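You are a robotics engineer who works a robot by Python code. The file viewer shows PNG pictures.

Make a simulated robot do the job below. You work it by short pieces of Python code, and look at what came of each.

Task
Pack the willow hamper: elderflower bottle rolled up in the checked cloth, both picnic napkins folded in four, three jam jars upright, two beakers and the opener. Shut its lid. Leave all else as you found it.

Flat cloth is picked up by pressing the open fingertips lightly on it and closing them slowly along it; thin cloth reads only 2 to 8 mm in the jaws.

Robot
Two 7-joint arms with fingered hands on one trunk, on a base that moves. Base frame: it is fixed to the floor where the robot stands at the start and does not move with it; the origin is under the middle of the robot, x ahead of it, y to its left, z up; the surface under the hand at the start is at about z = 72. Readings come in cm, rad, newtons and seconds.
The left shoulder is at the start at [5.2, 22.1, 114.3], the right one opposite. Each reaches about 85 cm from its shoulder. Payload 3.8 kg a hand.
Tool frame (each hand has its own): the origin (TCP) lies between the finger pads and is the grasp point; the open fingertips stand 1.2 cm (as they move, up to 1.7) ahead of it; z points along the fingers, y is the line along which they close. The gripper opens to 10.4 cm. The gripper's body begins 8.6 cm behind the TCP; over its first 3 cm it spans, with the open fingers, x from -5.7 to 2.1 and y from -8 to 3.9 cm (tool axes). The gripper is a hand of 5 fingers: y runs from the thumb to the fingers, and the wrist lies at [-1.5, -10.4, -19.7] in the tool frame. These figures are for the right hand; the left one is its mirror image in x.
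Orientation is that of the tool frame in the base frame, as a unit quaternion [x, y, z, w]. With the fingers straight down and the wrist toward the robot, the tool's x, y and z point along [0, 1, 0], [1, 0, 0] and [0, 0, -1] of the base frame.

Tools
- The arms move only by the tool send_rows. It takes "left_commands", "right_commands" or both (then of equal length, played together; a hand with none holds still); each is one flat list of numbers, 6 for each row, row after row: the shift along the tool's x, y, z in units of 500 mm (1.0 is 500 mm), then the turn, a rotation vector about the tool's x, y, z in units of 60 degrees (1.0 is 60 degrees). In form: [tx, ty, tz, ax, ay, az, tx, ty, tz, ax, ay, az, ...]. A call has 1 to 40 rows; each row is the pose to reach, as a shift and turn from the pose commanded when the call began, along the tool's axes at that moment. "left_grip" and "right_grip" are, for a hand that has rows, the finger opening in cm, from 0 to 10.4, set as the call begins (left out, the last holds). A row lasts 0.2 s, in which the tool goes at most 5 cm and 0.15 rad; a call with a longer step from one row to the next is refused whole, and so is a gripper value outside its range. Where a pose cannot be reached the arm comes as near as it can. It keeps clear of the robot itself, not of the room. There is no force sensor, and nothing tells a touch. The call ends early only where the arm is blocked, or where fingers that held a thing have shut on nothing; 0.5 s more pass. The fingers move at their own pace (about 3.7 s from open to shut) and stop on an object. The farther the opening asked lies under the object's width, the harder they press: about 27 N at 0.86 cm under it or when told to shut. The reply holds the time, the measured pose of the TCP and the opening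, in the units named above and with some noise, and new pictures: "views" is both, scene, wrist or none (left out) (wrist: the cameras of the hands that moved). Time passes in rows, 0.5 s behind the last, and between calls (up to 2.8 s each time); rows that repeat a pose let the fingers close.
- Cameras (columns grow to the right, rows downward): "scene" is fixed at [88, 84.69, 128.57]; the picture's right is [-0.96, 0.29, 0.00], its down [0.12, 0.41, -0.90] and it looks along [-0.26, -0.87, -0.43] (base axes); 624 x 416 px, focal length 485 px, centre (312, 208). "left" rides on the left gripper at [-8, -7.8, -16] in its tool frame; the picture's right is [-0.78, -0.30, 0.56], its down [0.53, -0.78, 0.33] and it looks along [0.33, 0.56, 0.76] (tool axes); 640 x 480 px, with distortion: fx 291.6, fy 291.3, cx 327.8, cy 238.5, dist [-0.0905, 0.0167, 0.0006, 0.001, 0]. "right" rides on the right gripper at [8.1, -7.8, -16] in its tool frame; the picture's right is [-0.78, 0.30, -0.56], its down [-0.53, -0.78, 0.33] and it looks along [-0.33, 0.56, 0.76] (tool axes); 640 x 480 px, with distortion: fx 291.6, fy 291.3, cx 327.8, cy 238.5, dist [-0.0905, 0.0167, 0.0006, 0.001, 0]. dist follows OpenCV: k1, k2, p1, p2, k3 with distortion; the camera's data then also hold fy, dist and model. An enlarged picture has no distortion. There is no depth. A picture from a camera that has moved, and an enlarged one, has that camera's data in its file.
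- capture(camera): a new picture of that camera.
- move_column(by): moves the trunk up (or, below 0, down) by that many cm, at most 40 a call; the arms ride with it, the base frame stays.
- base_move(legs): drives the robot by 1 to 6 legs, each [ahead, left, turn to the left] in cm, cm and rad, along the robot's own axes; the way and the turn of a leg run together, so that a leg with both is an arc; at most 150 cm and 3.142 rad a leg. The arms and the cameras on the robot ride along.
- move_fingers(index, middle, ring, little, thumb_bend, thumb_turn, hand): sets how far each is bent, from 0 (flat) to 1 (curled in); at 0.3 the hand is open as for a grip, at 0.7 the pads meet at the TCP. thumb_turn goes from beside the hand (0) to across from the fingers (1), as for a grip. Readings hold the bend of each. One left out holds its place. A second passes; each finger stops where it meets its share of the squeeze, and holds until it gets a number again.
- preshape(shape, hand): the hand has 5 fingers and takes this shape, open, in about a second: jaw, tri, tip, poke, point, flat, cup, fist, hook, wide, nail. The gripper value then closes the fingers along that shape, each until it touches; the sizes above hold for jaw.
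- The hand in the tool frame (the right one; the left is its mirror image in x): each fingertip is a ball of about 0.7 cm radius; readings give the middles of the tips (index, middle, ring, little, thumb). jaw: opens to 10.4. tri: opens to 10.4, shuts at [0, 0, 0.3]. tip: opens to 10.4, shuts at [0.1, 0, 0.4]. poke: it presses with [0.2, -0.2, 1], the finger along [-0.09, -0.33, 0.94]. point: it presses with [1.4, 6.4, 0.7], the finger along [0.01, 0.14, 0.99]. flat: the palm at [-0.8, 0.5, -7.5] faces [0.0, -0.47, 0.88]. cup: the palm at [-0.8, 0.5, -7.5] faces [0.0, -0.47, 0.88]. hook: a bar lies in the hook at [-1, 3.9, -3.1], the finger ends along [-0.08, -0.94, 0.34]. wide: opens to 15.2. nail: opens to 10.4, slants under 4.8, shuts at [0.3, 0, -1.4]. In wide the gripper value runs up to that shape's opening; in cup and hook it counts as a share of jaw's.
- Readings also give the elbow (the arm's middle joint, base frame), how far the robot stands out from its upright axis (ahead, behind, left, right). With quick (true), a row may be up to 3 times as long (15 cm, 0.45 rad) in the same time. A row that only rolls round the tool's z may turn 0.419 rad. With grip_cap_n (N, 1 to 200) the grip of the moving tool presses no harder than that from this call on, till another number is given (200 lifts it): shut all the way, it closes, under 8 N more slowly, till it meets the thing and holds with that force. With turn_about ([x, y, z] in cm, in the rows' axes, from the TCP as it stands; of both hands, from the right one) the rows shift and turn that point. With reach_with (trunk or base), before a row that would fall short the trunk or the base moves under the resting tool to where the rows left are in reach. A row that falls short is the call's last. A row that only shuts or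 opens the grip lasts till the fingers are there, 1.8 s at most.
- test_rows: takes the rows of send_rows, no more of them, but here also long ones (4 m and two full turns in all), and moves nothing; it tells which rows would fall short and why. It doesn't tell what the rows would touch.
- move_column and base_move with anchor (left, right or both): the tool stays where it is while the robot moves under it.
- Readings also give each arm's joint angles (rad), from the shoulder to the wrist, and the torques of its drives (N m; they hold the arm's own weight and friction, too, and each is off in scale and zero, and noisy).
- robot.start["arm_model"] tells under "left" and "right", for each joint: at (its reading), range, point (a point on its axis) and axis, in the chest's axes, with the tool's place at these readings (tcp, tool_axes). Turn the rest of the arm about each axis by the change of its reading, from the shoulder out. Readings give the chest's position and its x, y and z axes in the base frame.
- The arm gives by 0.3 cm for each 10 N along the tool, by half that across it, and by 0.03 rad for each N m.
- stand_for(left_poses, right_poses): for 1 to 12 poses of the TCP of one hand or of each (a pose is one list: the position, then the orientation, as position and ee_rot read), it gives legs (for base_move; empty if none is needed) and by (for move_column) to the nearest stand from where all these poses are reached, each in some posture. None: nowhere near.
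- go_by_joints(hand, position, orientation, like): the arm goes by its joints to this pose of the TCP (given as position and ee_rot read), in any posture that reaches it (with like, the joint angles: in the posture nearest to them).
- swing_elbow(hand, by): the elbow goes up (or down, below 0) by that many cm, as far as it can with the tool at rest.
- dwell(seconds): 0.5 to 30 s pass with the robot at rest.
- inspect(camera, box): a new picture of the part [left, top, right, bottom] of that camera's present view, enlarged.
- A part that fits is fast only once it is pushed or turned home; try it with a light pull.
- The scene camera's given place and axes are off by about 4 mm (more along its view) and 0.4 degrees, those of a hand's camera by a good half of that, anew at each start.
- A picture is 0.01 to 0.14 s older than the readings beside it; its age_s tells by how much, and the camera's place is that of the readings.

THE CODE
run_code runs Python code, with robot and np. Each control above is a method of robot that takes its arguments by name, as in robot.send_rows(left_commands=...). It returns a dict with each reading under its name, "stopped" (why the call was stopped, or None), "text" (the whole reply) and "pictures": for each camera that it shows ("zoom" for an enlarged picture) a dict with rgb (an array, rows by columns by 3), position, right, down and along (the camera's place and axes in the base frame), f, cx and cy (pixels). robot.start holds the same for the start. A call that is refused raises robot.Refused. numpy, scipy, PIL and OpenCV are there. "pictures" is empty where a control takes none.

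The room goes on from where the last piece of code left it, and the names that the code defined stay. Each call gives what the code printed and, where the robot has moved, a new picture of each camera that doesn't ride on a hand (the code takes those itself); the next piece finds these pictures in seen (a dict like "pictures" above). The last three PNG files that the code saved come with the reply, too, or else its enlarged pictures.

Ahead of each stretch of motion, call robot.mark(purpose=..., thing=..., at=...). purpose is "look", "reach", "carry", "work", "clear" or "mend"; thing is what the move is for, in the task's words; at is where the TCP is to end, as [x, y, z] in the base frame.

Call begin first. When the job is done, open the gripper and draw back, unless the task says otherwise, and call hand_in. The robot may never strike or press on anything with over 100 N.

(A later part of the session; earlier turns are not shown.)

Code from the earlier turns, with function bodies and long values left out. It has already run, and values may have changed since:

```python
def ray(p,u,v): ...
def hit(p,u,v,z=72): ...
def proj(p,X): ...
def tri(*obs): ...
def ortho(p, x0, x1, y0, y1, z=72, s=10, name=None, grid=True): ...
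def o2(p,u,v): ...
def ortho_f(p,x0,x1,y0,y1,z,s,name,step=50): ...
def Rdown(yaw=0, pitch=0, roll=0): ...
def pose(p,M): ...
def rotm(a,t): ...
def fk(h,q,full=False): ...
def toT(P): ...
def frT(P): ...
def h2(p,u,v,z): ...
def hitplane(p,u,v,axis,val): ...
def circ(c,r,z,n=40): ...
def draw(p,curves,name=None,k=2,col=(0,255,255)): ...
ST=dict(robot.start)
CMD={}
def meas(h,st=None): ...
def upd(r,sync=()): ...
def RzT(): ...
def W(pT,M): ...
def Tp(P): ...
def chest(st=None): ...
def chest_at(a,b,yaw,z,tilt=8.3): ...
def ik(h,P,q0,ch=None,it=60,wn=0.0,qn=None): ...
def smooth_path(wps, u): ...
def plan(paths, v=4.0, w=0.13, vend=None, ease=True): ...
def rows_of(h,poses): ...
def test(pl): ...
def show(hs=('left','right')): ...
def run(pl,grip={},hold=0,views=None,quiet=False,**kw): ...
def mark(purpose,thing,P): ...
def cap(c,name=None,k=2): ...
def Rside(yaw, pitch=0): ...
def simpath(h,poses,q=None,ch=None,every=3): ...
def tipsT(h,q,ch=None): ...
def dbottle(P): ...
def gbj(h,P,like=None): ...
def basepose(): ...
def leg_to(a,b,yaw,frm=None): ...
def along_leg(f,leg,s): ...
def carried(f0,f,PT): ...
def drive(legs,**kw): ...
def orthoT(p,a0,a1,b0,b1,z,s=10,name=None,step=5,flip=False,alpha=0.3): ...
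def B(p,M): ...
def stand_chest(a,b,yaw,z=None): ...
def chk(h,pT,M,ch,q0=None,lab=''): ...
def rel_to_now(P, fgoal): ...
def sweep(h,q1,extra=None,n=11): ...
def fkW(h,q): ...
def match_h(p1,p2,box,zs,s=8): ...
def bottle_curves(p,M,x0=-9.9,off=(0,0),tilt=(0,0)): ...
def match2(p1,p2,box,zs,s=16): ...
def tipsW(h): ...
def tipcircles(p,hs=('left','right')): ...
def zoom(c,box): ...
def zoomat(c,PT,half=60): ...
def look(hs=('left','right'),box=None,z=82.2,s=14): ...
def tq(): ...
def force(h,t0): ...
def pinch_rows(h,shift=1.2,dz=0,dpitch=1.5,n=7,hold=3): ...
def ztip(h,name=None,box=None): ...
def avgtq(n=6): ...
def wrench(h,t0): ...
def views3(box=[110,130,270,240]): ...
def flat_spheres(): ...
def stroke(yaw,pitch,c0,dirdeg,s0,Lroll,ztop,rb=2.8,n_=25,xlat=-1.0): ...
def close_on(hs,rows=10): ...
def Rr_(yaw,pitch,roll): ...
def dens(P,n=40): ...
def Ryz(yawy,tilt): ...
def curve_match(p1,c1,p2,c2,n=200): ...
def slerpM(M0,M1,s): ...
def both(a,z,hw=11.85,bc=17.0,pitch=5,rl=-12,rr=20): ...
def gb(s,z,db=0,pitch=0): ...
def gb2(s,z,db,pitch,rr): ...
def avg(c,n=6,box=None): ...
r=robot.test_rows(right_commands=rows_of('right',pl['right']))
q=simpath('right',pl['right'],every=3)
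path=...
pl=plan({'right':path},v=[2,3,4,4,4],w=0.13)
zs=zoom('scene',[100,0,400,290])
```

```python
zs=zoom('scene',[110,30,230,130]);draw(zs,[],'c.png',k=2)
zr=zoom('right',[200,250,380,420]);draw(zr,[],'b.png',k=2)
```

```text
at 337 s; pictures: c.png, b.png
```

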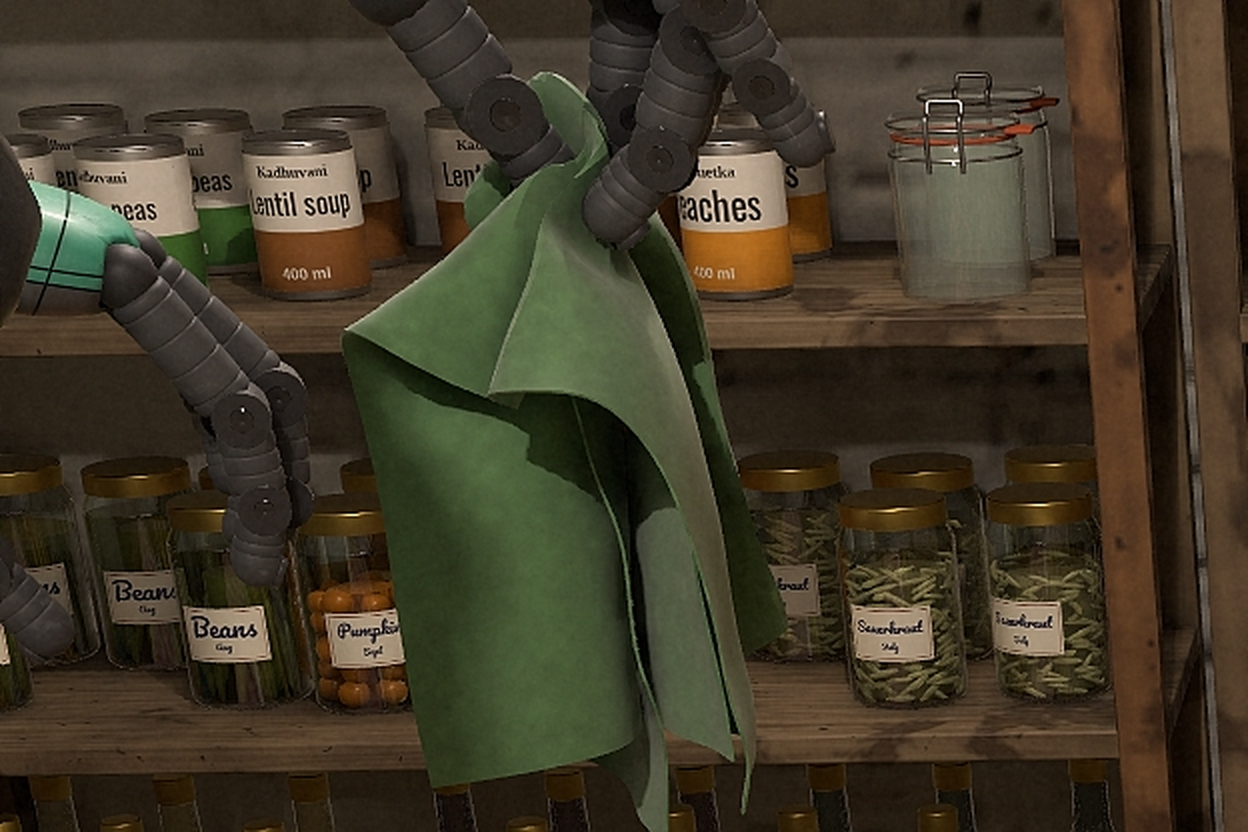

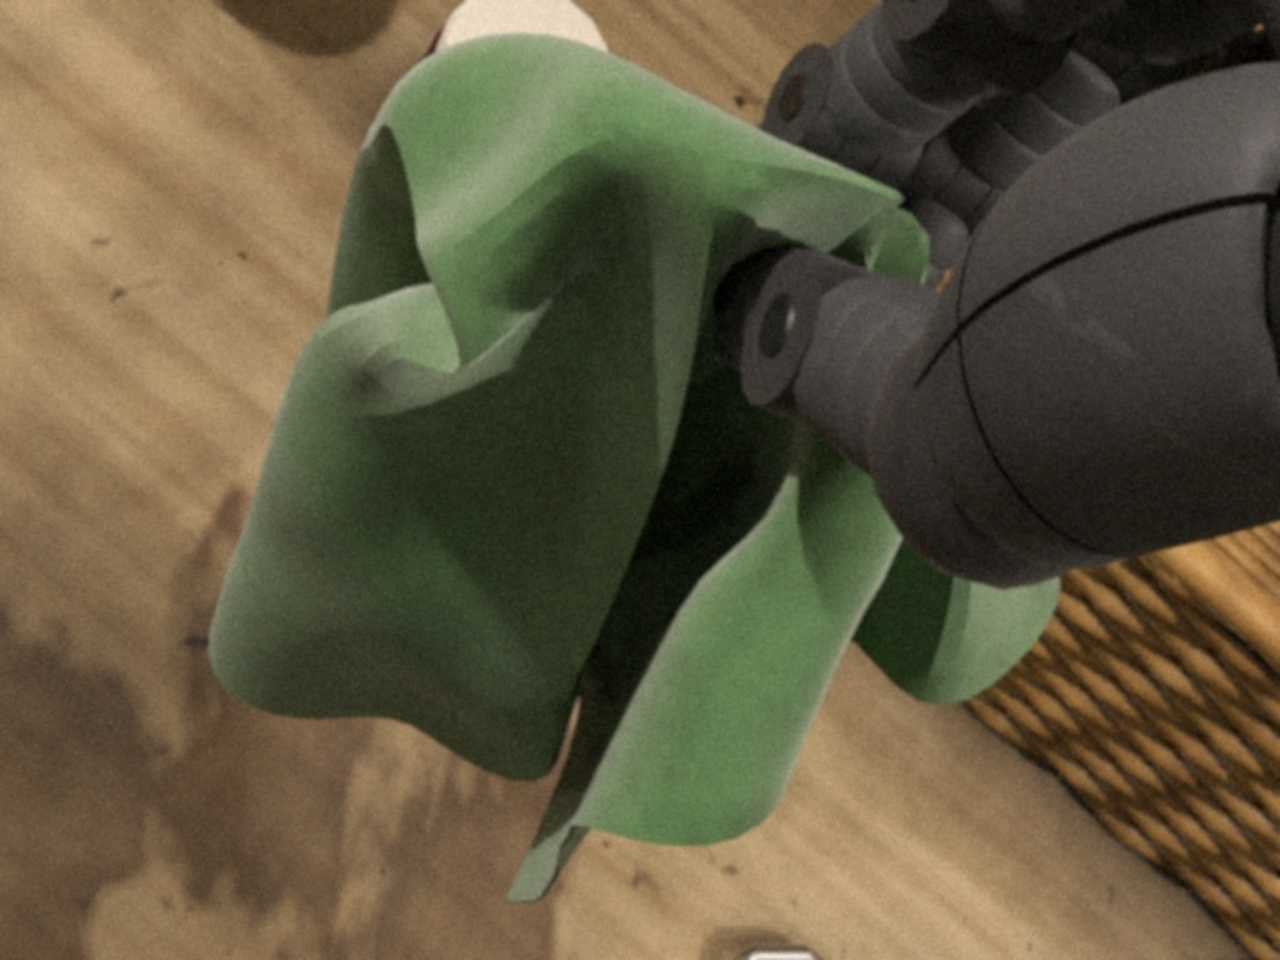

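```python
PR_,MR_=Tp(meas('right'))
def tl(X): return (MR_.T@(toT(X)-PR_)).round(1)
for lab,obs in dict(corner=[o2(zs,430,787),o2(zr,508,900)],c2=[o2(zs,430,787),o2(zr,542,900)],fintop=[o2(zs,343,333),o2(zr,700,843)],fintop2=[o2(zs,343,333),o2(zr,590,828)],hem=[o2(zs,490,392),o2(zr,950,703)],inner=[o2(zs,600,757),o2(zr,580,690)]).items():
    X,e_=tri(*obs);print(lab,toT(X).round(1),tl(X),e_)
ch=chest();q=ST['right_joint angles']
for P,M in[([46,12,116],Rdown(165,8,15)),([46,12,116],Rdown(165,8,8)),([44,14,116],Rdown(170,8,8)),([44,12,114],Rdown(160,8,8))]:
    simpath('right',[W(P,M)],q)
def RyzL(zdir,tilt):
    # left hand, index side up, fingers pointing along zdir (deg), raised by tilt
    h=np.array([np.cos(np.radians(zdir)),np.sin(np.radians(zdir)),0]);y=np.array([-h[1],h[0],0]);t=np.radians(tilt)
    z=h*np.cos(t)+np.array([0,0,1.])*np.sin(t);return np.stack([np.cross(y,z),y,z],1)
print(RyzL(170,20))
for P,zd in[([50,26,105],195),([50,13,105],170),([48,13,105],165)]:
    pl=plan({'left':[W(P,RyzL(zd,20))]});simpath('left',pl['left'],every=30)
```

```text
corner [ 50.9  28.  103.3] [-4.2 -7.5 11.2] [0.05, 0.05]
c2 [ 50.7  28.4 103.5] [-4.6 -7.4 11. ] [0.02, 0.02]
fintop [ 51.6  27.  113.4] [-1.7 -6.5  1.4] [0.04, 0.04]
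fintop2 [ 52.   25.8 113.1] [-0.5 -6.6  1.8] [0.15, 0.15]
hem [ 48.   29.4 112.4] [-5.1 -3.8  2.3] [0.06, 0.06]
inner [ 47.6  27.  103.6] [-4.1 -4.  11.4] [0.37, 0.37]
0 [ 2.04  0.22 -1.42  1.5   1.03 -1.92  1.93] 0.0 0.00 elb [ 54.14  46.23 124.53] wr [ 60.2   14.99 133.03]
0 [ 2.07  0.14 -1.45  1.36  1.07 -1.97  1.83] 0.0 0.00 elb [ 55.32  44.25 125.23] wr [ 59.69  12.72 133.68]
0 [ 2.05  0.26 -1.44  1.46  1.06 -1.9   1.74] 0.0 0.00 elb [ 53.78  47.39 124.77] wr [ 57.57  15.91 133.68]
0 [ 2.03  0.12 -1.48  1.3   1.03 -1.97  1.87] 0.0 0.00 elb [ 55.28  43.5  124.17] wr [ 57.7   11.53 131.68]
[[-0.34 -0.17 -0.93]
 [ 0.06 -0.98  0.16]
 [-0.94  0.    0.34]]
0 [ 1.72  1.28 -1.4   2.5   0.89 -1.2   1.17] 0.0 0.00 elb [105.32 -10.86 115.26] wr [ 78.63   8.04 119.  ]
1 [ 1.67  1.27 -1.39  2.51  0.79 -1.17  1.31] 0.4 0.01 elb [104.85 -10.93 114.72] wr [ 78.66   8.75 118.01]
2 [ 1.58  1.23 -1.35  2.51  0.66 -1.17  1.46] 1.2 0.02 elb [103.72 -11.01 113.7 ] wr [ 78.21   9.55 116.87]
3 [ 1.47  1.17 -1.3   2.51  0.51 -1.19  1.61] 2.0 0.03 elb [102.3  -10.99 112.12] wr [ 77.73  10.68 115.42]
4 [ 1.34  1.1  -1.25  2.51  0.33 -1.23  1.74] 2.5 0.03 elb [100.66 -10.69 109.83] wr [ 77.32  12.22 113.63]
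5 [ 1.19  1.01 -1.2   2.51  0.12 -1.3   1.85] 2.7 0.02 elb [ 99.04  -9.87 106.66] wr [ 77.1   14.19 111.51]
6 [ 1.03  0.91 -1.16  2.51 -0.11 -1.36  1.93] 2.4 0.01 elb [ 97.88  -8.37 102.89] wr [ 77.21  16.44 109.33]
7 [ 0.9   0.82 -1.15  2.51 -0.33 -1.4   2.  ] 1.5 0.01 elb [97.31 -6.52 99.55] wr [ 77.63  18.64 107.51]
17 [ 0.65 -0.12 -1.3   1.64 -1.44 -1.73  3.  ] 0.0 0.00 elb [85.85 16.47 89.99] wr [64.71 40.75 96.86]
0 [ 1.72  1.29 -1.4   2.49  0.91 -1.18  1.15] 0.0 0.00 elb [105.58 -10.83 115.27] wr [ 78.56   7.59 119.09]
16 [ 0.17  0.15 -0.65  2.08 -1.32 -0.67  3.  ] 0.0 0.00 elb [99.99 14.42 85.66] wr [69.56 20.16 96.86]
0 [ 1.72  1.29 -1.4   2.49  0.91 -1.18  1.15] 0.0 0.00 elb [105.53 -10.84 115.27] wr [ 78.5    7.55 119.12]
16 [ 0.23  0.16 -0.63  2.03 -1.23 -0.59  3.  ] 0.0 0.00 elb [98.72 13.1  85.96] wr [68.11 18.42 96.86]
at 337 s; pictures: none, as the robot has not moved
```

```python
ch2=stand_chest(106.2,33.4,192)
q=ST['right_joint angles']
for P,M in[([48,16,116],Rdown(170,8,8)),([48,16,116],Rdown(160,8,8)),([50,18,116],Rdown(150,8,12)),([50,18,114],Rdown(140,8,15))]:
    simpath('right',[W(P,M)],q,ch2)
for P,zd,tl_ in[([53,18,106],170,20),([53,18,106],150,10),([53,18,106],135,0),([53,18,106],135,-15),([53,18,106],120,10)]:
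    print(zd,tl_)
    chk('left',P,RyzL(zd,tl_),ch2,[0.6,0.6,-0.8,1.8,1.8,0.7,-0.1],'  +')
    simpath('left',[W(P,RyzL(zd,tl_))],ST['left_joint angles'],ch2)
```

```text
0 [ 2.04  0.1  -1.43  1.23  1.04 -1.65  1.46] 0.0 0.00 elb [ 69.95  48.36 124.33] wr [ 61.57  17.91 133.68]
0 [ 2.06  0.02 -1.45  1.12  1.02 -1.74  1.58] 0.0 0.00 elb [ 70.75  45.91 124.77] wr [ 61.7   15.52 133.68]
0 [ 2.06  0.07 -1.45  1.27  1.02 -1.86  1.81] 0.0 0.00 elb [ 70.33  47.53 124.84] wr [ 64.03  16.34 133.34]
0 [ 2.02  0.03 -1.47  1.25  0.99 -1.93  1.99] 0.0 0.00 elb [ 70.3   46.25 123.82] wr [ 64.13  14.71 131.03]
170 20
  + left [ 0.34  0.08 -0.72  1.93  1.72  1.02 -0.14] err 0.0 0.00 d 40 elb [99.  9. 86.] wr [73. 25. 98.]
0 [ 0.34  0.08 -0.72  1.93 -1.42 -1.02  3.  ] 0.0 0.00 elb [98.66  8.65 86.43] wr [72.56 25.16 97.86]
150 10
  + left [ 0.51  0.51 -0.79  2.15  2.36  0.93 -0.28] err 0.0 0.00 d 35 elb [98. -4. 91.] wr [ 75.  17. 101.]
0 [ 0.67  0.63 -0.96  2.15 -0.75 -1.05  3.  ] 0.0 0.00 elb [95.64 -7.01 93.93] wr [ 74.82  17.46 101.11]
135 0
  + left [ 0.8   0.85 -0.94  2.2   2.83  0.78 -0.3 ] err 0.0 0.00 d 34 elb [ 97. -12.  99.] wr [ 74.  11. 104.]
0 [ 0.98  0.92 -1.13  2.2  -0.34 -0.81  3.  ] 0.0 0.00 elb [ 95.58 -13.63 102.43] wr [ 74.33  11.44 104.51]
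135 -15
  + left [ 2.39  0.7  -2.57  2.21  2.86  0.89  0.64] err 1.5 0.10 d 33 elb [ 91. -11. 127.] wr [ 74.   9. 107.]
0 [ 1.28  0.96 -1.28  2.24  0.09 -0.94  2.71] 0.0 0.00 elb [ 93.74 -14.71 107.39] wr [ 74.13  11.64 109.66]
120 10
  + left [ 0.84  0.94 -1.    2.05  2.37  0.36  0.34] err 0.0 0.00 d 37 elb [ 98. -14. 101.] wr [ 72.   7. 101.]
0 [ 0.57  0.78 -0.67  2.05 -0.31 -0.24  2.84] 0.0 0.00 elb [ 99.33 -10.24  95.45] wr [ 71.63   6.62 101.11]
at 337 s; pictures: none, as the robot has not moved
```

```python
mark('mend','green napkin',frT([54,18.4,106]))
drive([leg_to(106.2,33.4,192)]);show()
ML=RyzL(138,-12);zl=ML[:,2]
clampP=np.array([54.1,18.4,106.1]);pre=clampP-zl*7.5
pl=plan({'left':[W(pre,ML)],'right':[W([50,18,116],Rdown(148,8,12))]},v=3.5,w=0.13)
r=robot.test_rows(**{h+'_commands':rows_of(h,pl[h]) for h in pl});print(len(pl['right']),r['text'].split('\n')[0])
q=simpath('left',pl['left'],every=3);q=simpath('right',pl['right'],every=5)
```

```text
base [106.12  33.13] 192.0 None [54.0, 38.0, 56.0, 47.0] grips 4.52 0.0
left T [ 65.92   8.86 103.  ] err [0. 0. 0.] 0.000 grip 4.52 bend [0.53, 0.52, 0.53, 0.53, 0.52, 1.0] q [ 1.73  1.28 -1.4   2.48  0.93 -1.21  1.11] elb [101.01 -18.34 115.39]
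right T [ 55.11  32.64 116.03] err [0. 0. 0.] 0.000 grip 0.0 bend [0.7, 0.72, 0.72, 0.45, 0.66, 1.0] q [ 2.    0.76 -1.3   2.    1.18 -1.7   1.43] elb [ 71.85  66.92 122.09]
13 every row is in reach
0 [ 1.72  1.29 -1.4   2.48  0.92 -1.19  1.15] 0.0 0.00 elb [101.41 -18.48 115.27] wr [ 81.13   7.15 119.25]
3 [ 1.65  1.36 -1.38  2.49  0.83 -1.    1.49] 0.0 0.00 elb [103.45 -18.76 114.65] wr [ 81.31   5.41 117.81]
6 [ 1.55  1.39 -1.38  2.5   0.6  -0.86  1.96] 0.0 0.00 elb [104.23 -18.81 113.91] wr [ 81.51   4.97 115.35]
9 [ 1.43  1.34 -1.37  2.5   0.25 -0.85  2.51] 0.0 0.00 elb [103.1  -18.64 112.57] wr [ 81.46   6.17 112.42]
12 [ 1.32  1.25 -1.35  2.49  0.02 -0.95  2.89] 0.0 0.00 elb [100.95 -18.13 110.77] wr [ 81.11   8.14 110.3 ]
0 [ 2.01  0.74 -1.31  1.98  1.17 -1.71  1.45] 0.0 0.00 elb [ 71.77  66.33 122.26] wr [ 68.28  35.64 133.68]
5 [ 2.03  0.46 -1.38  1.74  1.09 -1.81  1.67] 0.0 0.00 elb [ 69.69  58.35 123.94] wr [ 66.72  26.97 133.48]
10 [ 2.05  0.15 -1.44  1.37  1.04 -1.88  1.81] 0.0 0.00 elb [ 69.96  49.43 124.87] wr [ 64.58  18.06 133.36]
12 [ 2.06  0.07 -1.45  1.26  1.02 -1.88  1.83] 0.0 0.00 elb [ 70.48  47.03 124.96] wr [ 63.97  15.85 133.34]
at 341 s; pictures: scene
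```

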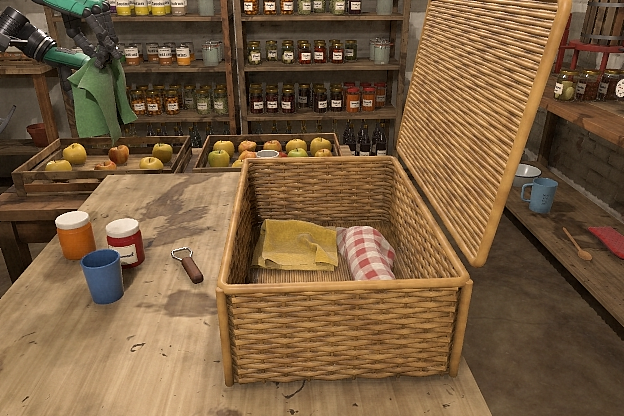

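```python
clampP=np.array([50.1,18.4,106.1]);pre=clampP-zl*7.0
pl=plan({'left':[W(pre,ML)],'right':[W([46,18,116],Rdown(148,8,12))]},v=3.5,w=0.13)
r=robot.test_rows(**{h+'_commands':rows_of(h,pl[h]) for h in pl});print(len(pl['right']),r['text'].split('\n')[0])
if 'every row is in reach' in r['text']:
    run(pl,grip={'left':3.6})
    pl_=cap('left','a.png')
    zs=zoom('scene',[100,30,220,130]);draw(zs,[],'c.png',k=2)
    zr=zoom('right',[170,230,400,450]);draw(zr,[],'b.png',k=2)
```

```text
13 every row is in reach
left T [ 55.05  13.84 107.56] err [-0.13  0.02  0.  ] 0.005 grip 3.5 bend [0.56, 0.56, 0.56, 0.56, 0.56, 1.0] q [ 1.27  1.12 -1.27  2.33  0.05 -0.92  2.81] elb [ 97.51 -16.89 108.9 ]
right T [ 45.95  18.07 116.01] err [-0.05  0.07  0.01] 0.004 grip 0.0 bend [0.7, 0.72, 0.72, 0.45, 0.66, 1.0] q [ 2.04  0.02 -1.46  1.09  0.97 -1.8   1.73] elb [ 70.43  45.91 124.39]
at 345 s; pictures: scene, a.png, c.png, b.png
```

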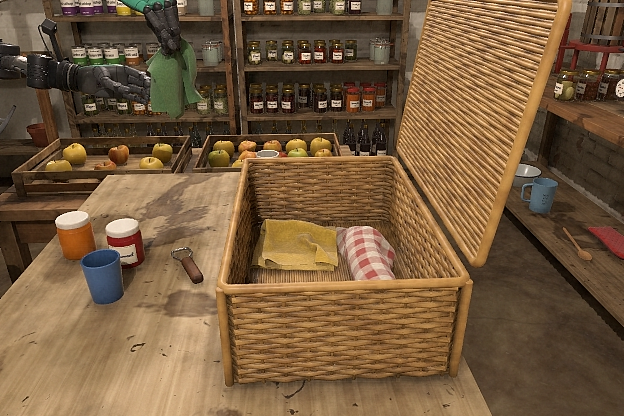

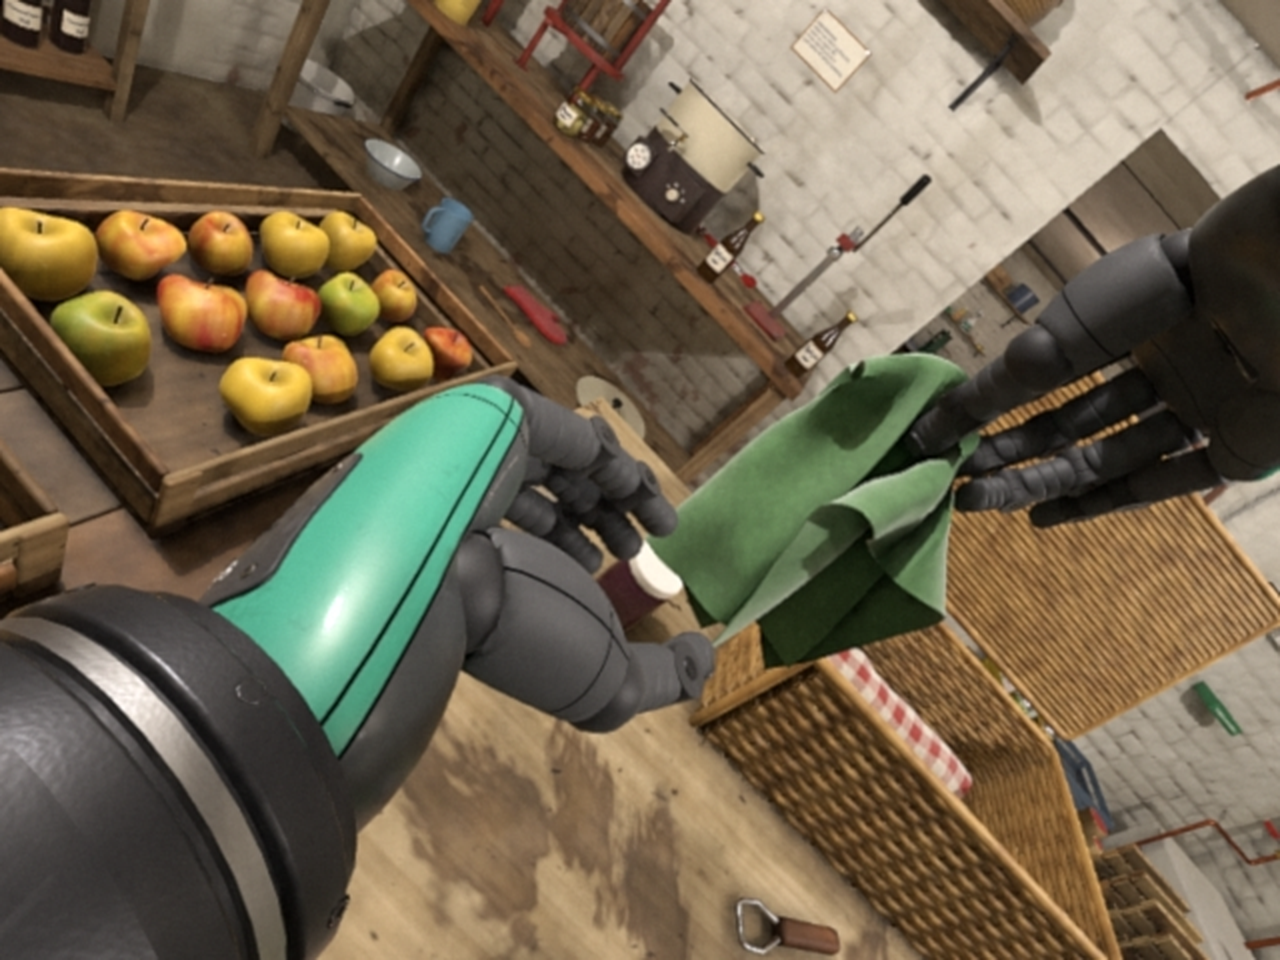

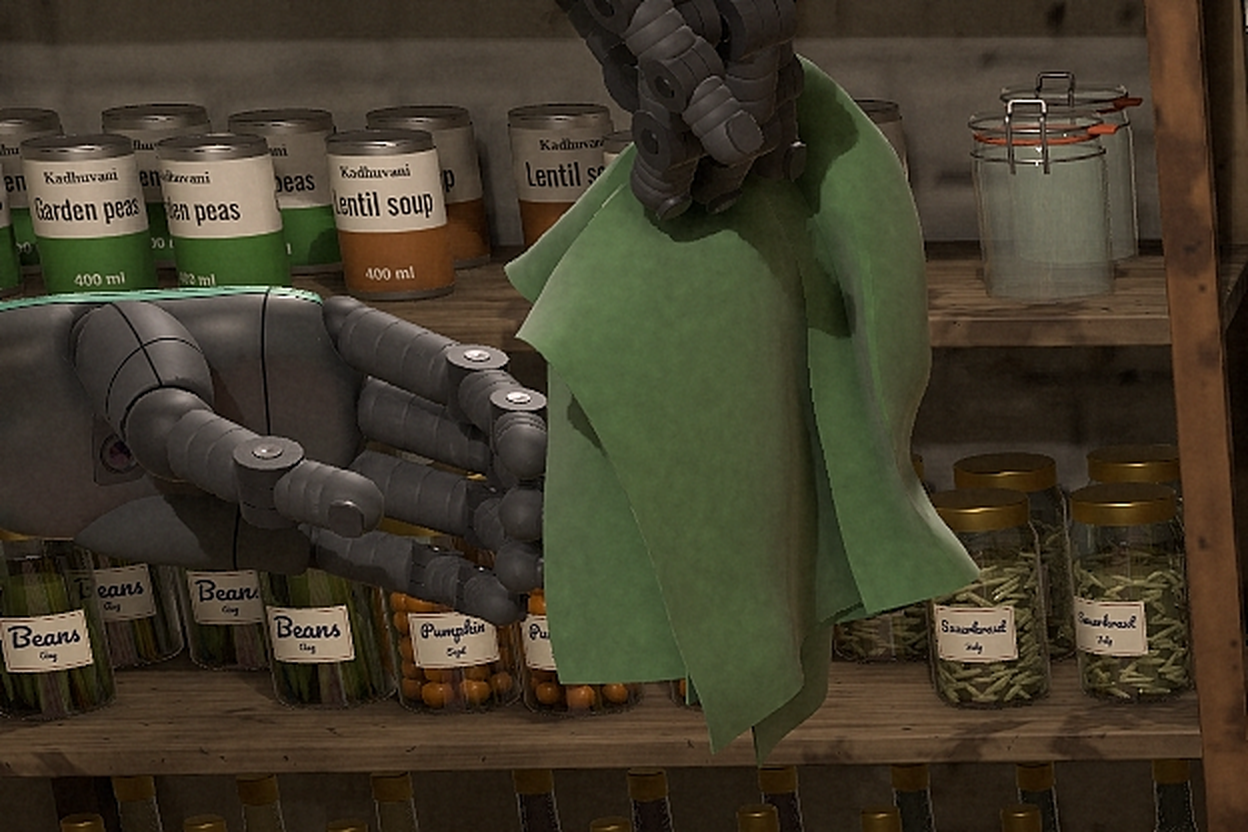

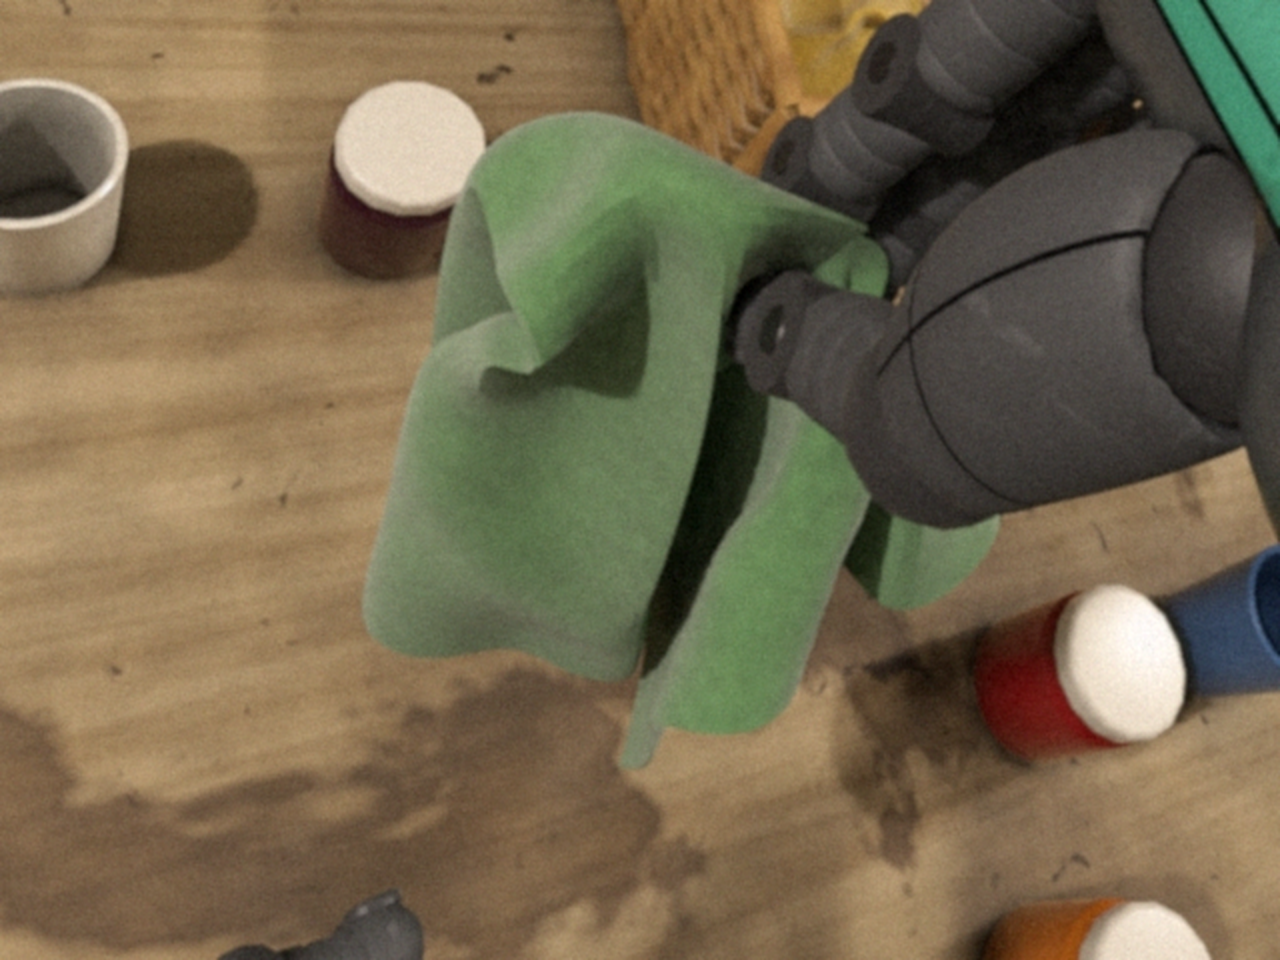

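```python
zl_=zoom('left',[310,220,460,350]);draw(zl_,[],'a.png',k=2)
PLm,MLm=Tp(meas('left'))
def tL(X): return (MLm.T@(toT(X)-PLm)).round(1)
for lab,obs in dict(corner=[o2(zs,560,684),o2(zr,632,768)],cornerL=[o2(zs,560,684),o2(pl_,714,646)],cornerLR=[o2(zr,632,768),o2(pl_,714,646)],fintop=[o2(zs,505,265),o2(pl_,832,503)],bulge=[o2(zr,615,680),o2(pl_,720,622)],inner=[o2(zs,686,680),o2(pl_,757,622)],thumbL=[o2(zs,350,505),o2(zr,385,925)],spine=[o2(zr,375,635),o2(pl_,650,545)]).items():
    X,e_=tri(*obs);print(lab,toT(X).round(1),tL(X),e_)
print(ST['left_fingertips'],toT(tipsW('left')))
```

```text
corner [ 52.1  17.8 103.2] [ 3.2 -1.   5.6] [0.02, 0.02]
cornerL [ 51.6  18.2 103.8] [ 2.5 -0.9  6.2] [0.64, 0.64]
cornerLR [ 52.2  17.4 105. ] [ 1.6 -0.7  5. ] [0.15, 0.15]
fintop [ 52.7  15.4 112.9] [-5.8  0.4  1.6] [0.18, 0.18]
bulge [ 50.5  17.3 104.9] [1.4 0.4 6.1] [0.12, 0.12]
inner [ 48.2  19.6 104.1] [1.5 0.3 9.4] [0.55, 0.55]
thumbL [ 55.6  12.9 106.7] [ 1.   0.4 -0.8] [2.38, 2.38]
spine [ 48.5  13.  103.7] [2.9 5.  5.1] [0.24, 0.24]
[[-0.57, 2.53, 0.43], [1.14, 2.52, 0.4], [2.68, 2.59, 0.03], [4.19, 2.76, -1.2], [0.0, -2.56, 0.32]] [[ 52.96  12.32 108.04]
 [ 53.26  12.06 106.37]
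 [ 53.72  11.55 104.94]
 [ 54.73  10.4  103.73]
 [ 56.53  15.96 107.48]]
at 345 s; pictures: a.png
```

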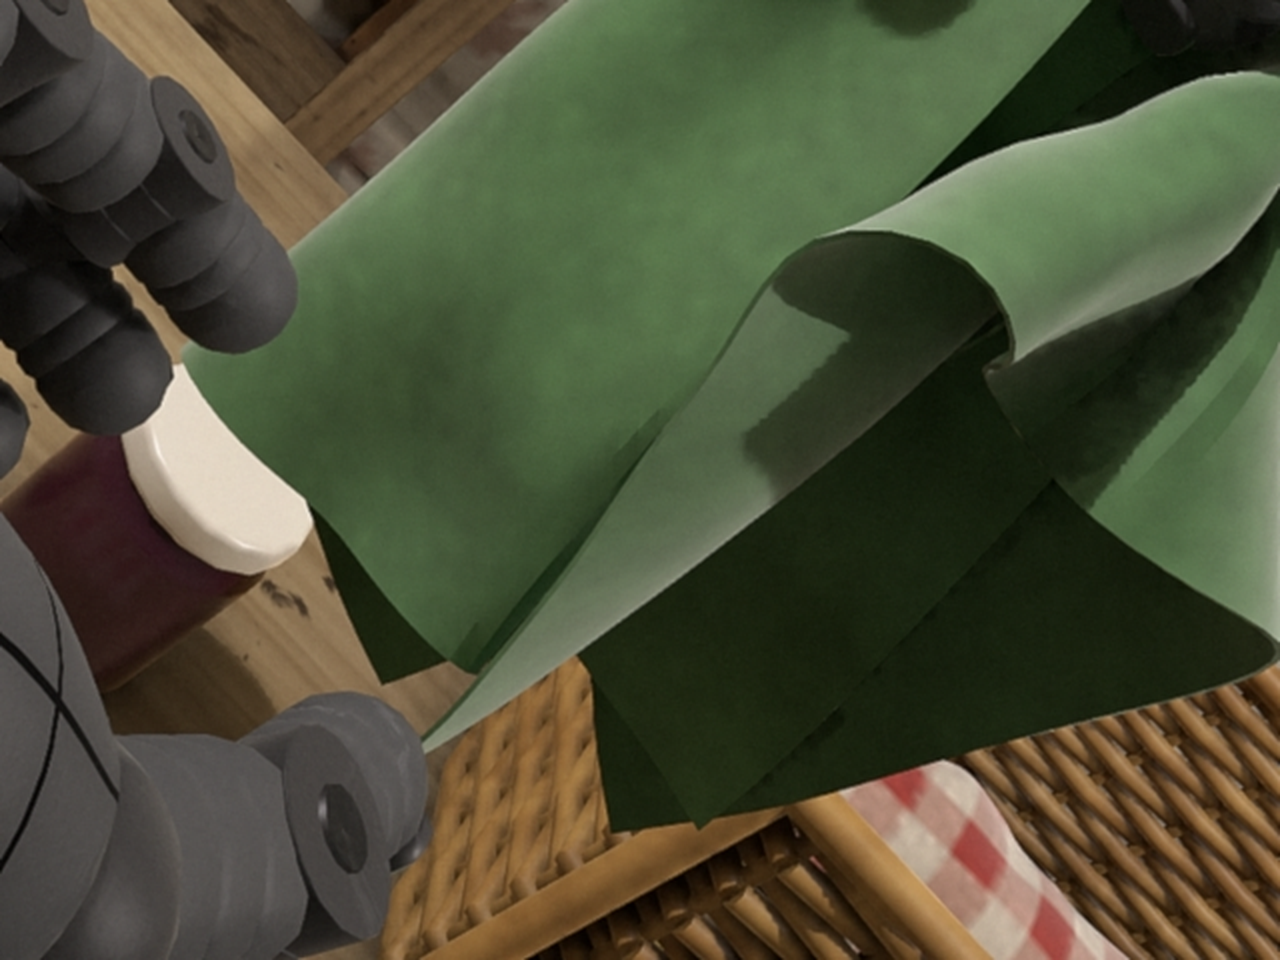

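```python
draw(zs,tipcircles(zs,['left','right']),'c.png',k=2)
pr=cap('right');draw(pr,tipcircles(pr,['left']),'b.png',k=2)
print((proj(zs,tipsW('left'))*2).round(0),(proj(zr,tipsW('left'))*2).round(0))
```

```text
[[547. 448.]
 [547. 511.]
 [542. 561.]
 [519. 598.]
 [373. 500.]] [[ 402.  900.]
 [ 372.  927.]
 [ 331.  970.]
 [ 253. 1066.]
 [ 652. 1083.]]
at 345 s; pictures: c.png, b.png
```

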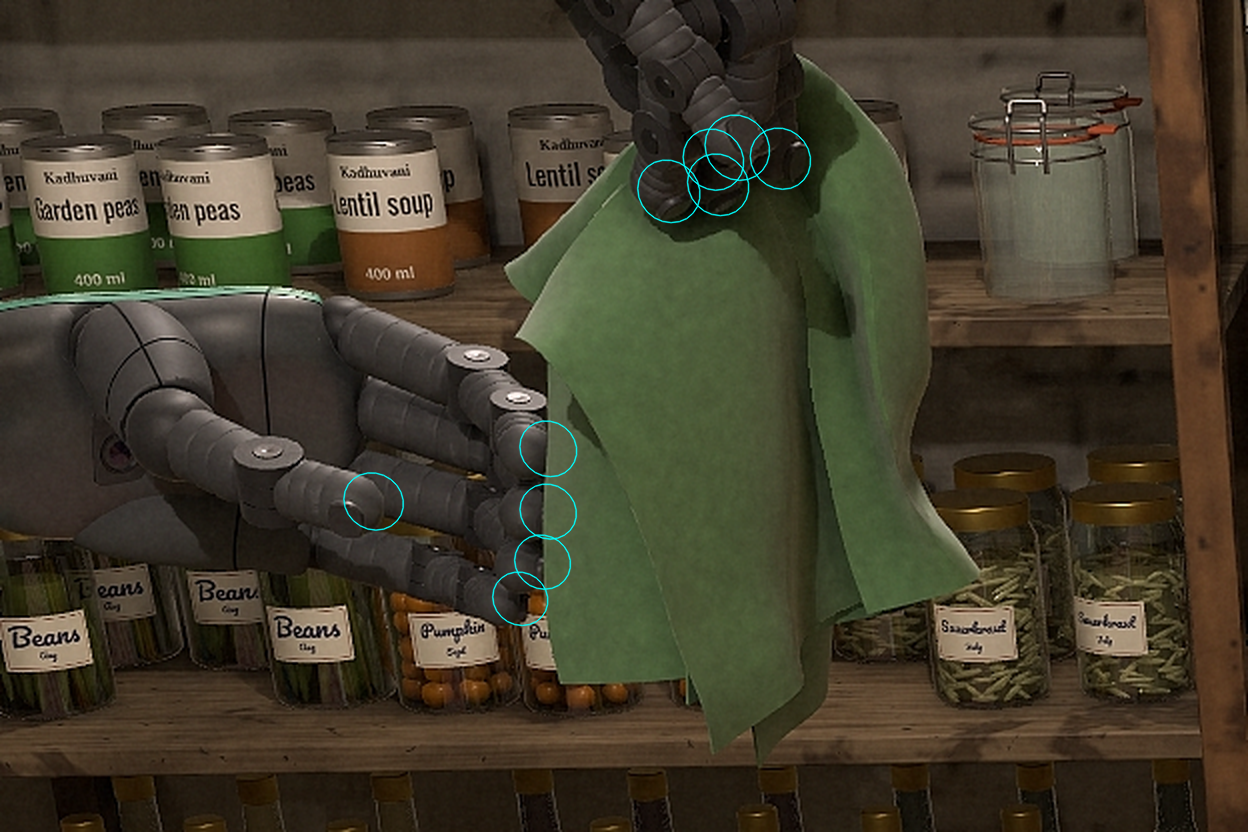

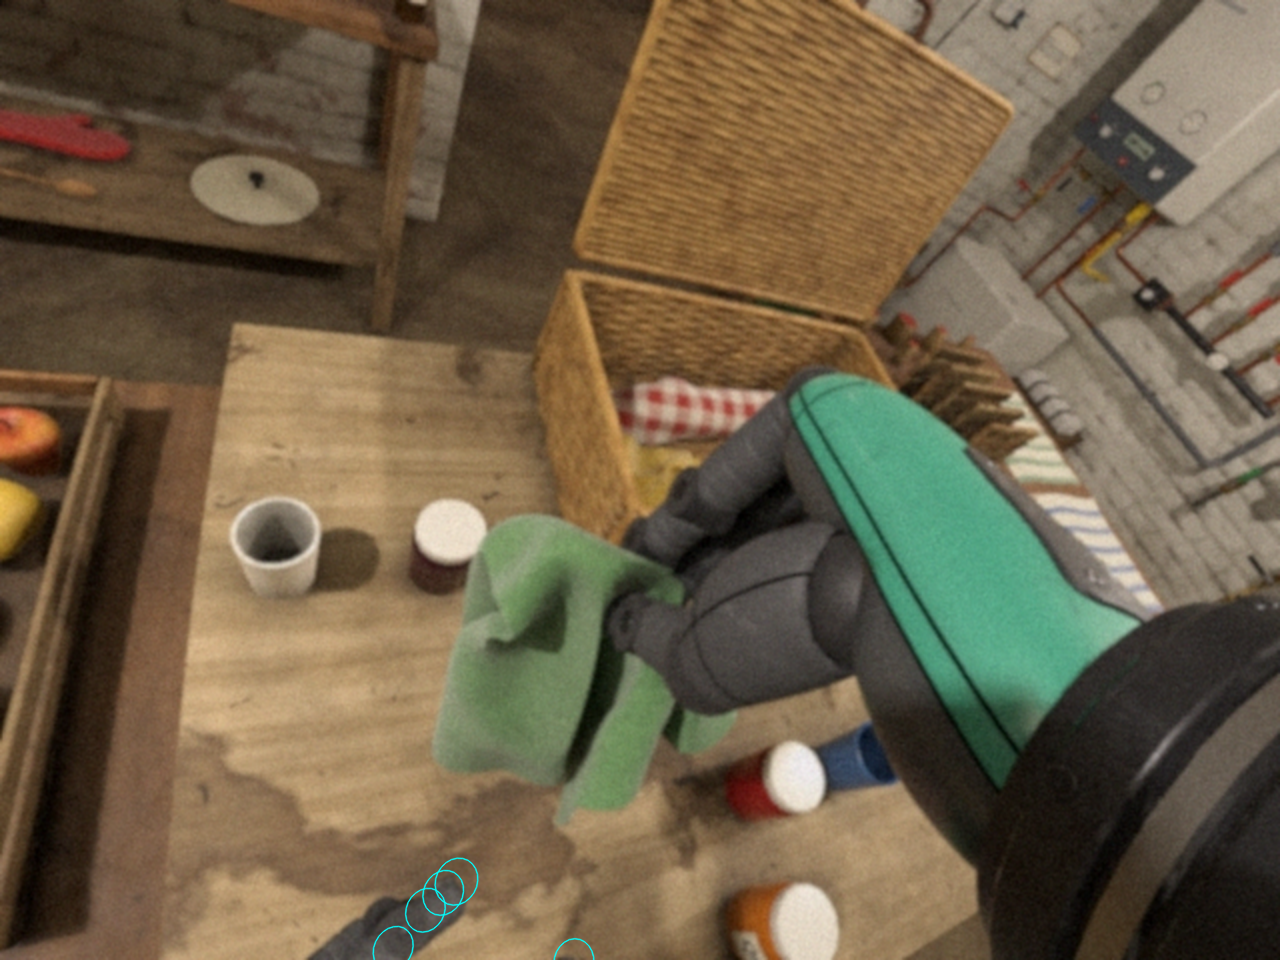

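```python
pL0,ML0=Tp(CMD['left'])
def Lt(v): return W(pL0+ML0@np.array(v,float),ML0)
pl=plan({'left':[Lt([-0.2,-0.8,3.0]),Lt([-0.2,-0.9,5.4]),Lt([-0.2,-2.3,7.0])]},v=[1.5,1.3,0.9])
run(pl,grip={'left':2.4})
run({'left':[CMD['left']]*6},grip={'left':0})
t=np.array(ST['left_fingertips']);print(t.tolist())
zl_=zoom('left',[280,220,450,370]);draw(zl_,[],'a.png',k=2)
zs=zoom('scene',[100,30,220,130]);draw(zs,[],'c.png',k=2)
zr=zoom('right',[170,230,400,450]);draw(zr,[],'b.png',k=2)
```

```text
left T [ 51.45  20.1  106.24] err [-0.16 -0.03 -0.06] 0.004 grip 2.38 bend [0.61, 0.6, 0.61, 0.61, 0.6, 1.0] q [ 1.16  0.81 -1.2   2.18 -0.02 -1.04  2.7 ] elb [ 91.12 -12.28 104.11]
left T [ 51.45  20.09 106.25] err [-0.16 -0.04 -0.05] 0.006 grip 0.0 bend [0.7, 0.72, 0.72, 0.72, 0.72, 1.0] q [ 1.16  0.81 -1.2   2.18 -0.02 -1.04  2.7 ] elb [ 91.12 -12.28 104.11]
[[-0.55, 0.33, 0.33], [1.18, -0.04, 0.38], [2.7, -0.04, 0.01], [4.31, 0.18, -1.32], [-0.2, -0.72, 0.3]]
at 355 s; pictures: scene, a.png, c.png, b.png
```

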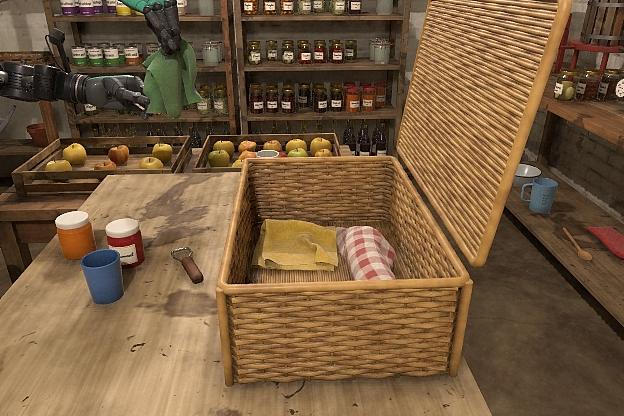

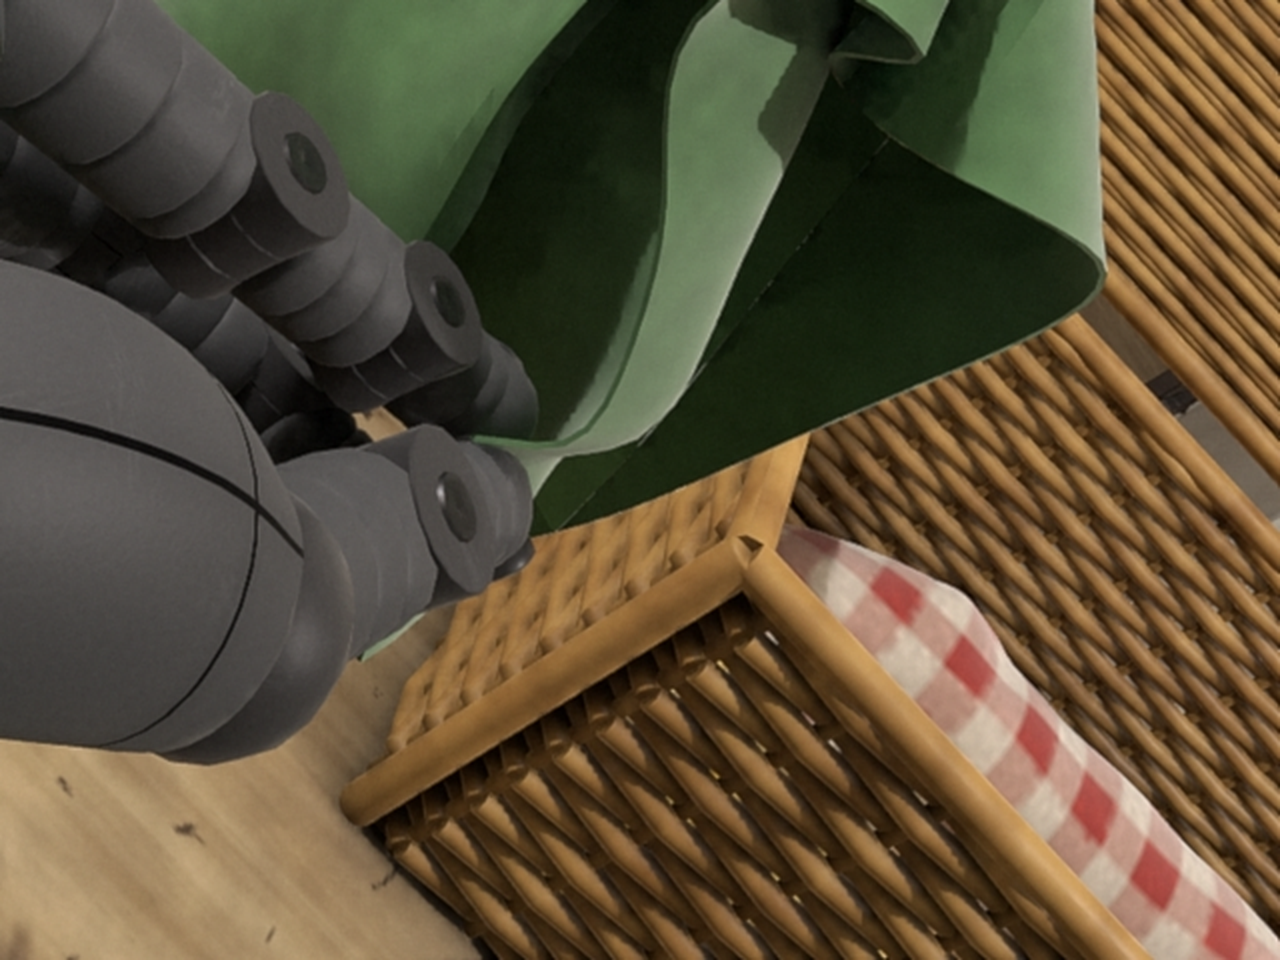

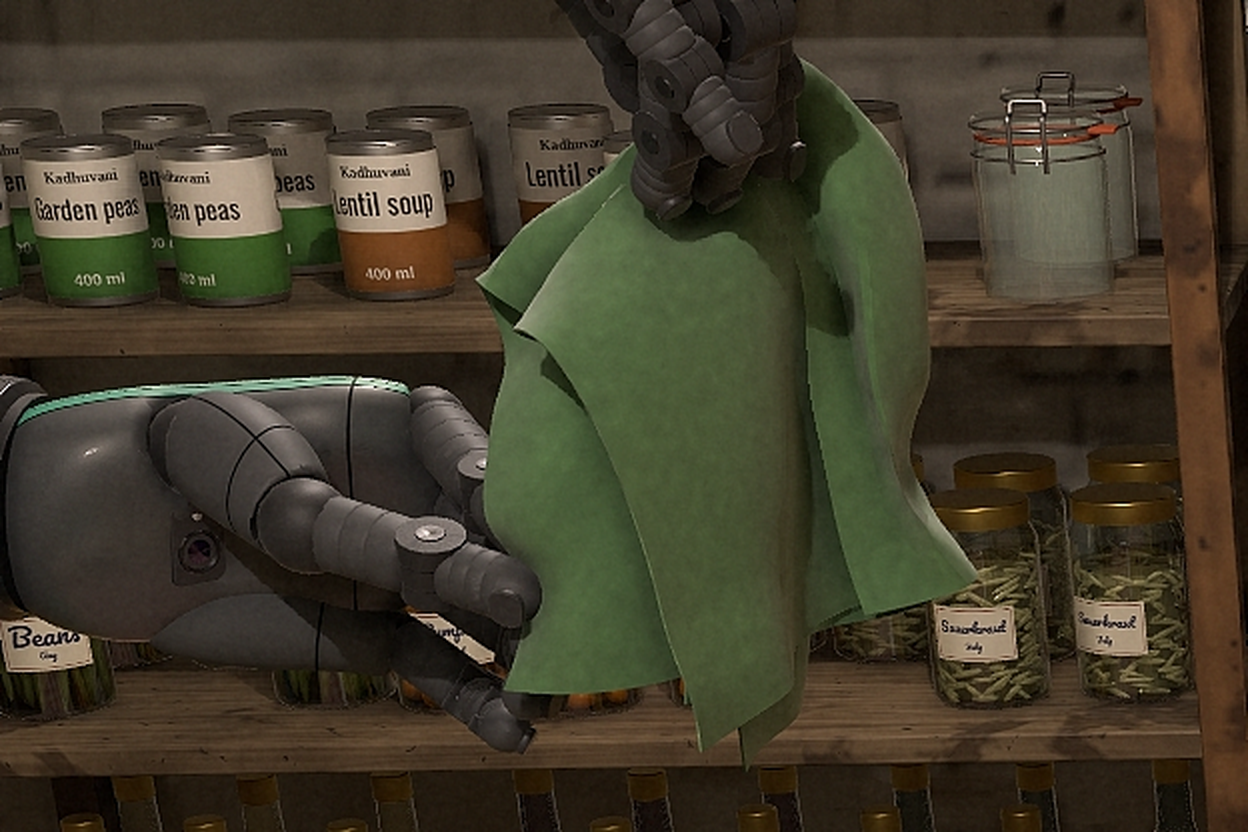

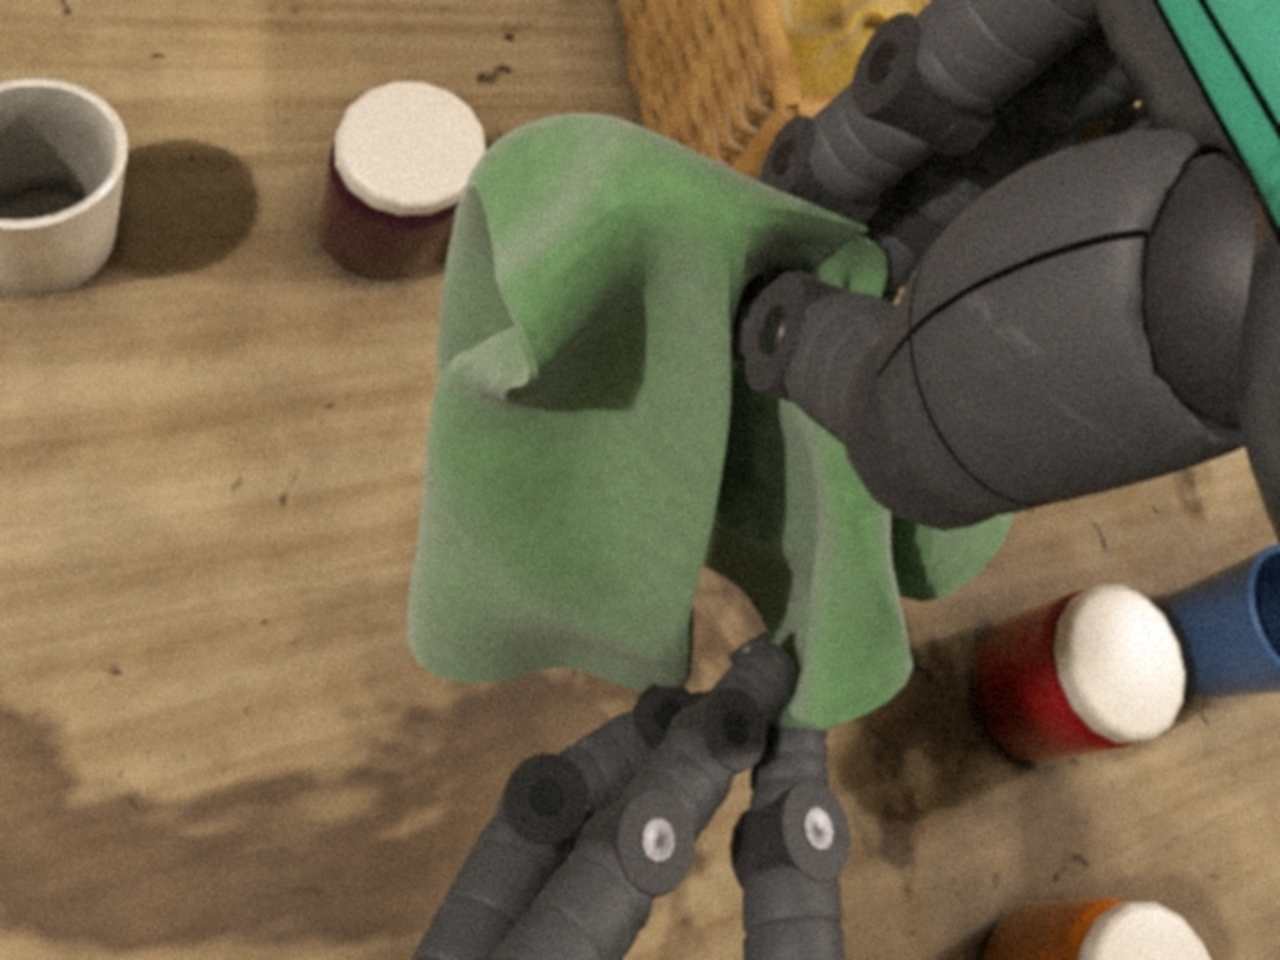

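```python
PLm,MLm=Tp(meas('left'))
tp=(proj(zs,tipsW('left'))*2);print(tp.round(0))
off=np.array([21,-2])
for lab,obs in dict(corner=[o2(zs,503+21,690-2),o2(zl_,360,660)],edge=[o2(zs,490+21,535-2),o2(zl_,560,443)],edge2=[o2(zs,484+21,490-2),o2(zl_,625,360)]).items():
    X,e_=tri(*obs);print(lab,toT(X).round(1),tL(X),e_)
# hem point entering the clamp, on the plane y=-0.2 of the tool
for uv in[(475,438),(520,441),(560,443)]:
    o,d=ray(*o2(zl_,*uv));oT=MLm.T@(toT(o)-PLm);dT=MLm.T@(toT(o+d)-toT(o));print(uv,(oT+dT*(-0.2-oT[1])/dT[1]).round(2))
z2=zoom('scene',[135,85,175,118]);draw(z2,tipcircles(z2,['left']),'c.png',k=2)
```

```text
[[568. 564.]
 [557. 635.]
 [549. 687.]
 [524. 726.]
 [530. 585.]]
corner [ 52.1  21.2 104. ] [ 2.1 -1.3  0.7] [0.04, 0.04]
edge [ 52.   20.6 107.7] [-1.4 -0.7 -0.3] [0.08, 0.08]
edge2 [ 52.   20.4 108.8] [-2.4 -0.6 -0.7] [0.17, 0.17]
(475, 438) [-0.63 -0.2  -0.37]
(520, 441) [-0.82 -0.2   0.24]
(560, 443) [-1.   -0.2   0.79]
at 358 s; pictures: c.png
```

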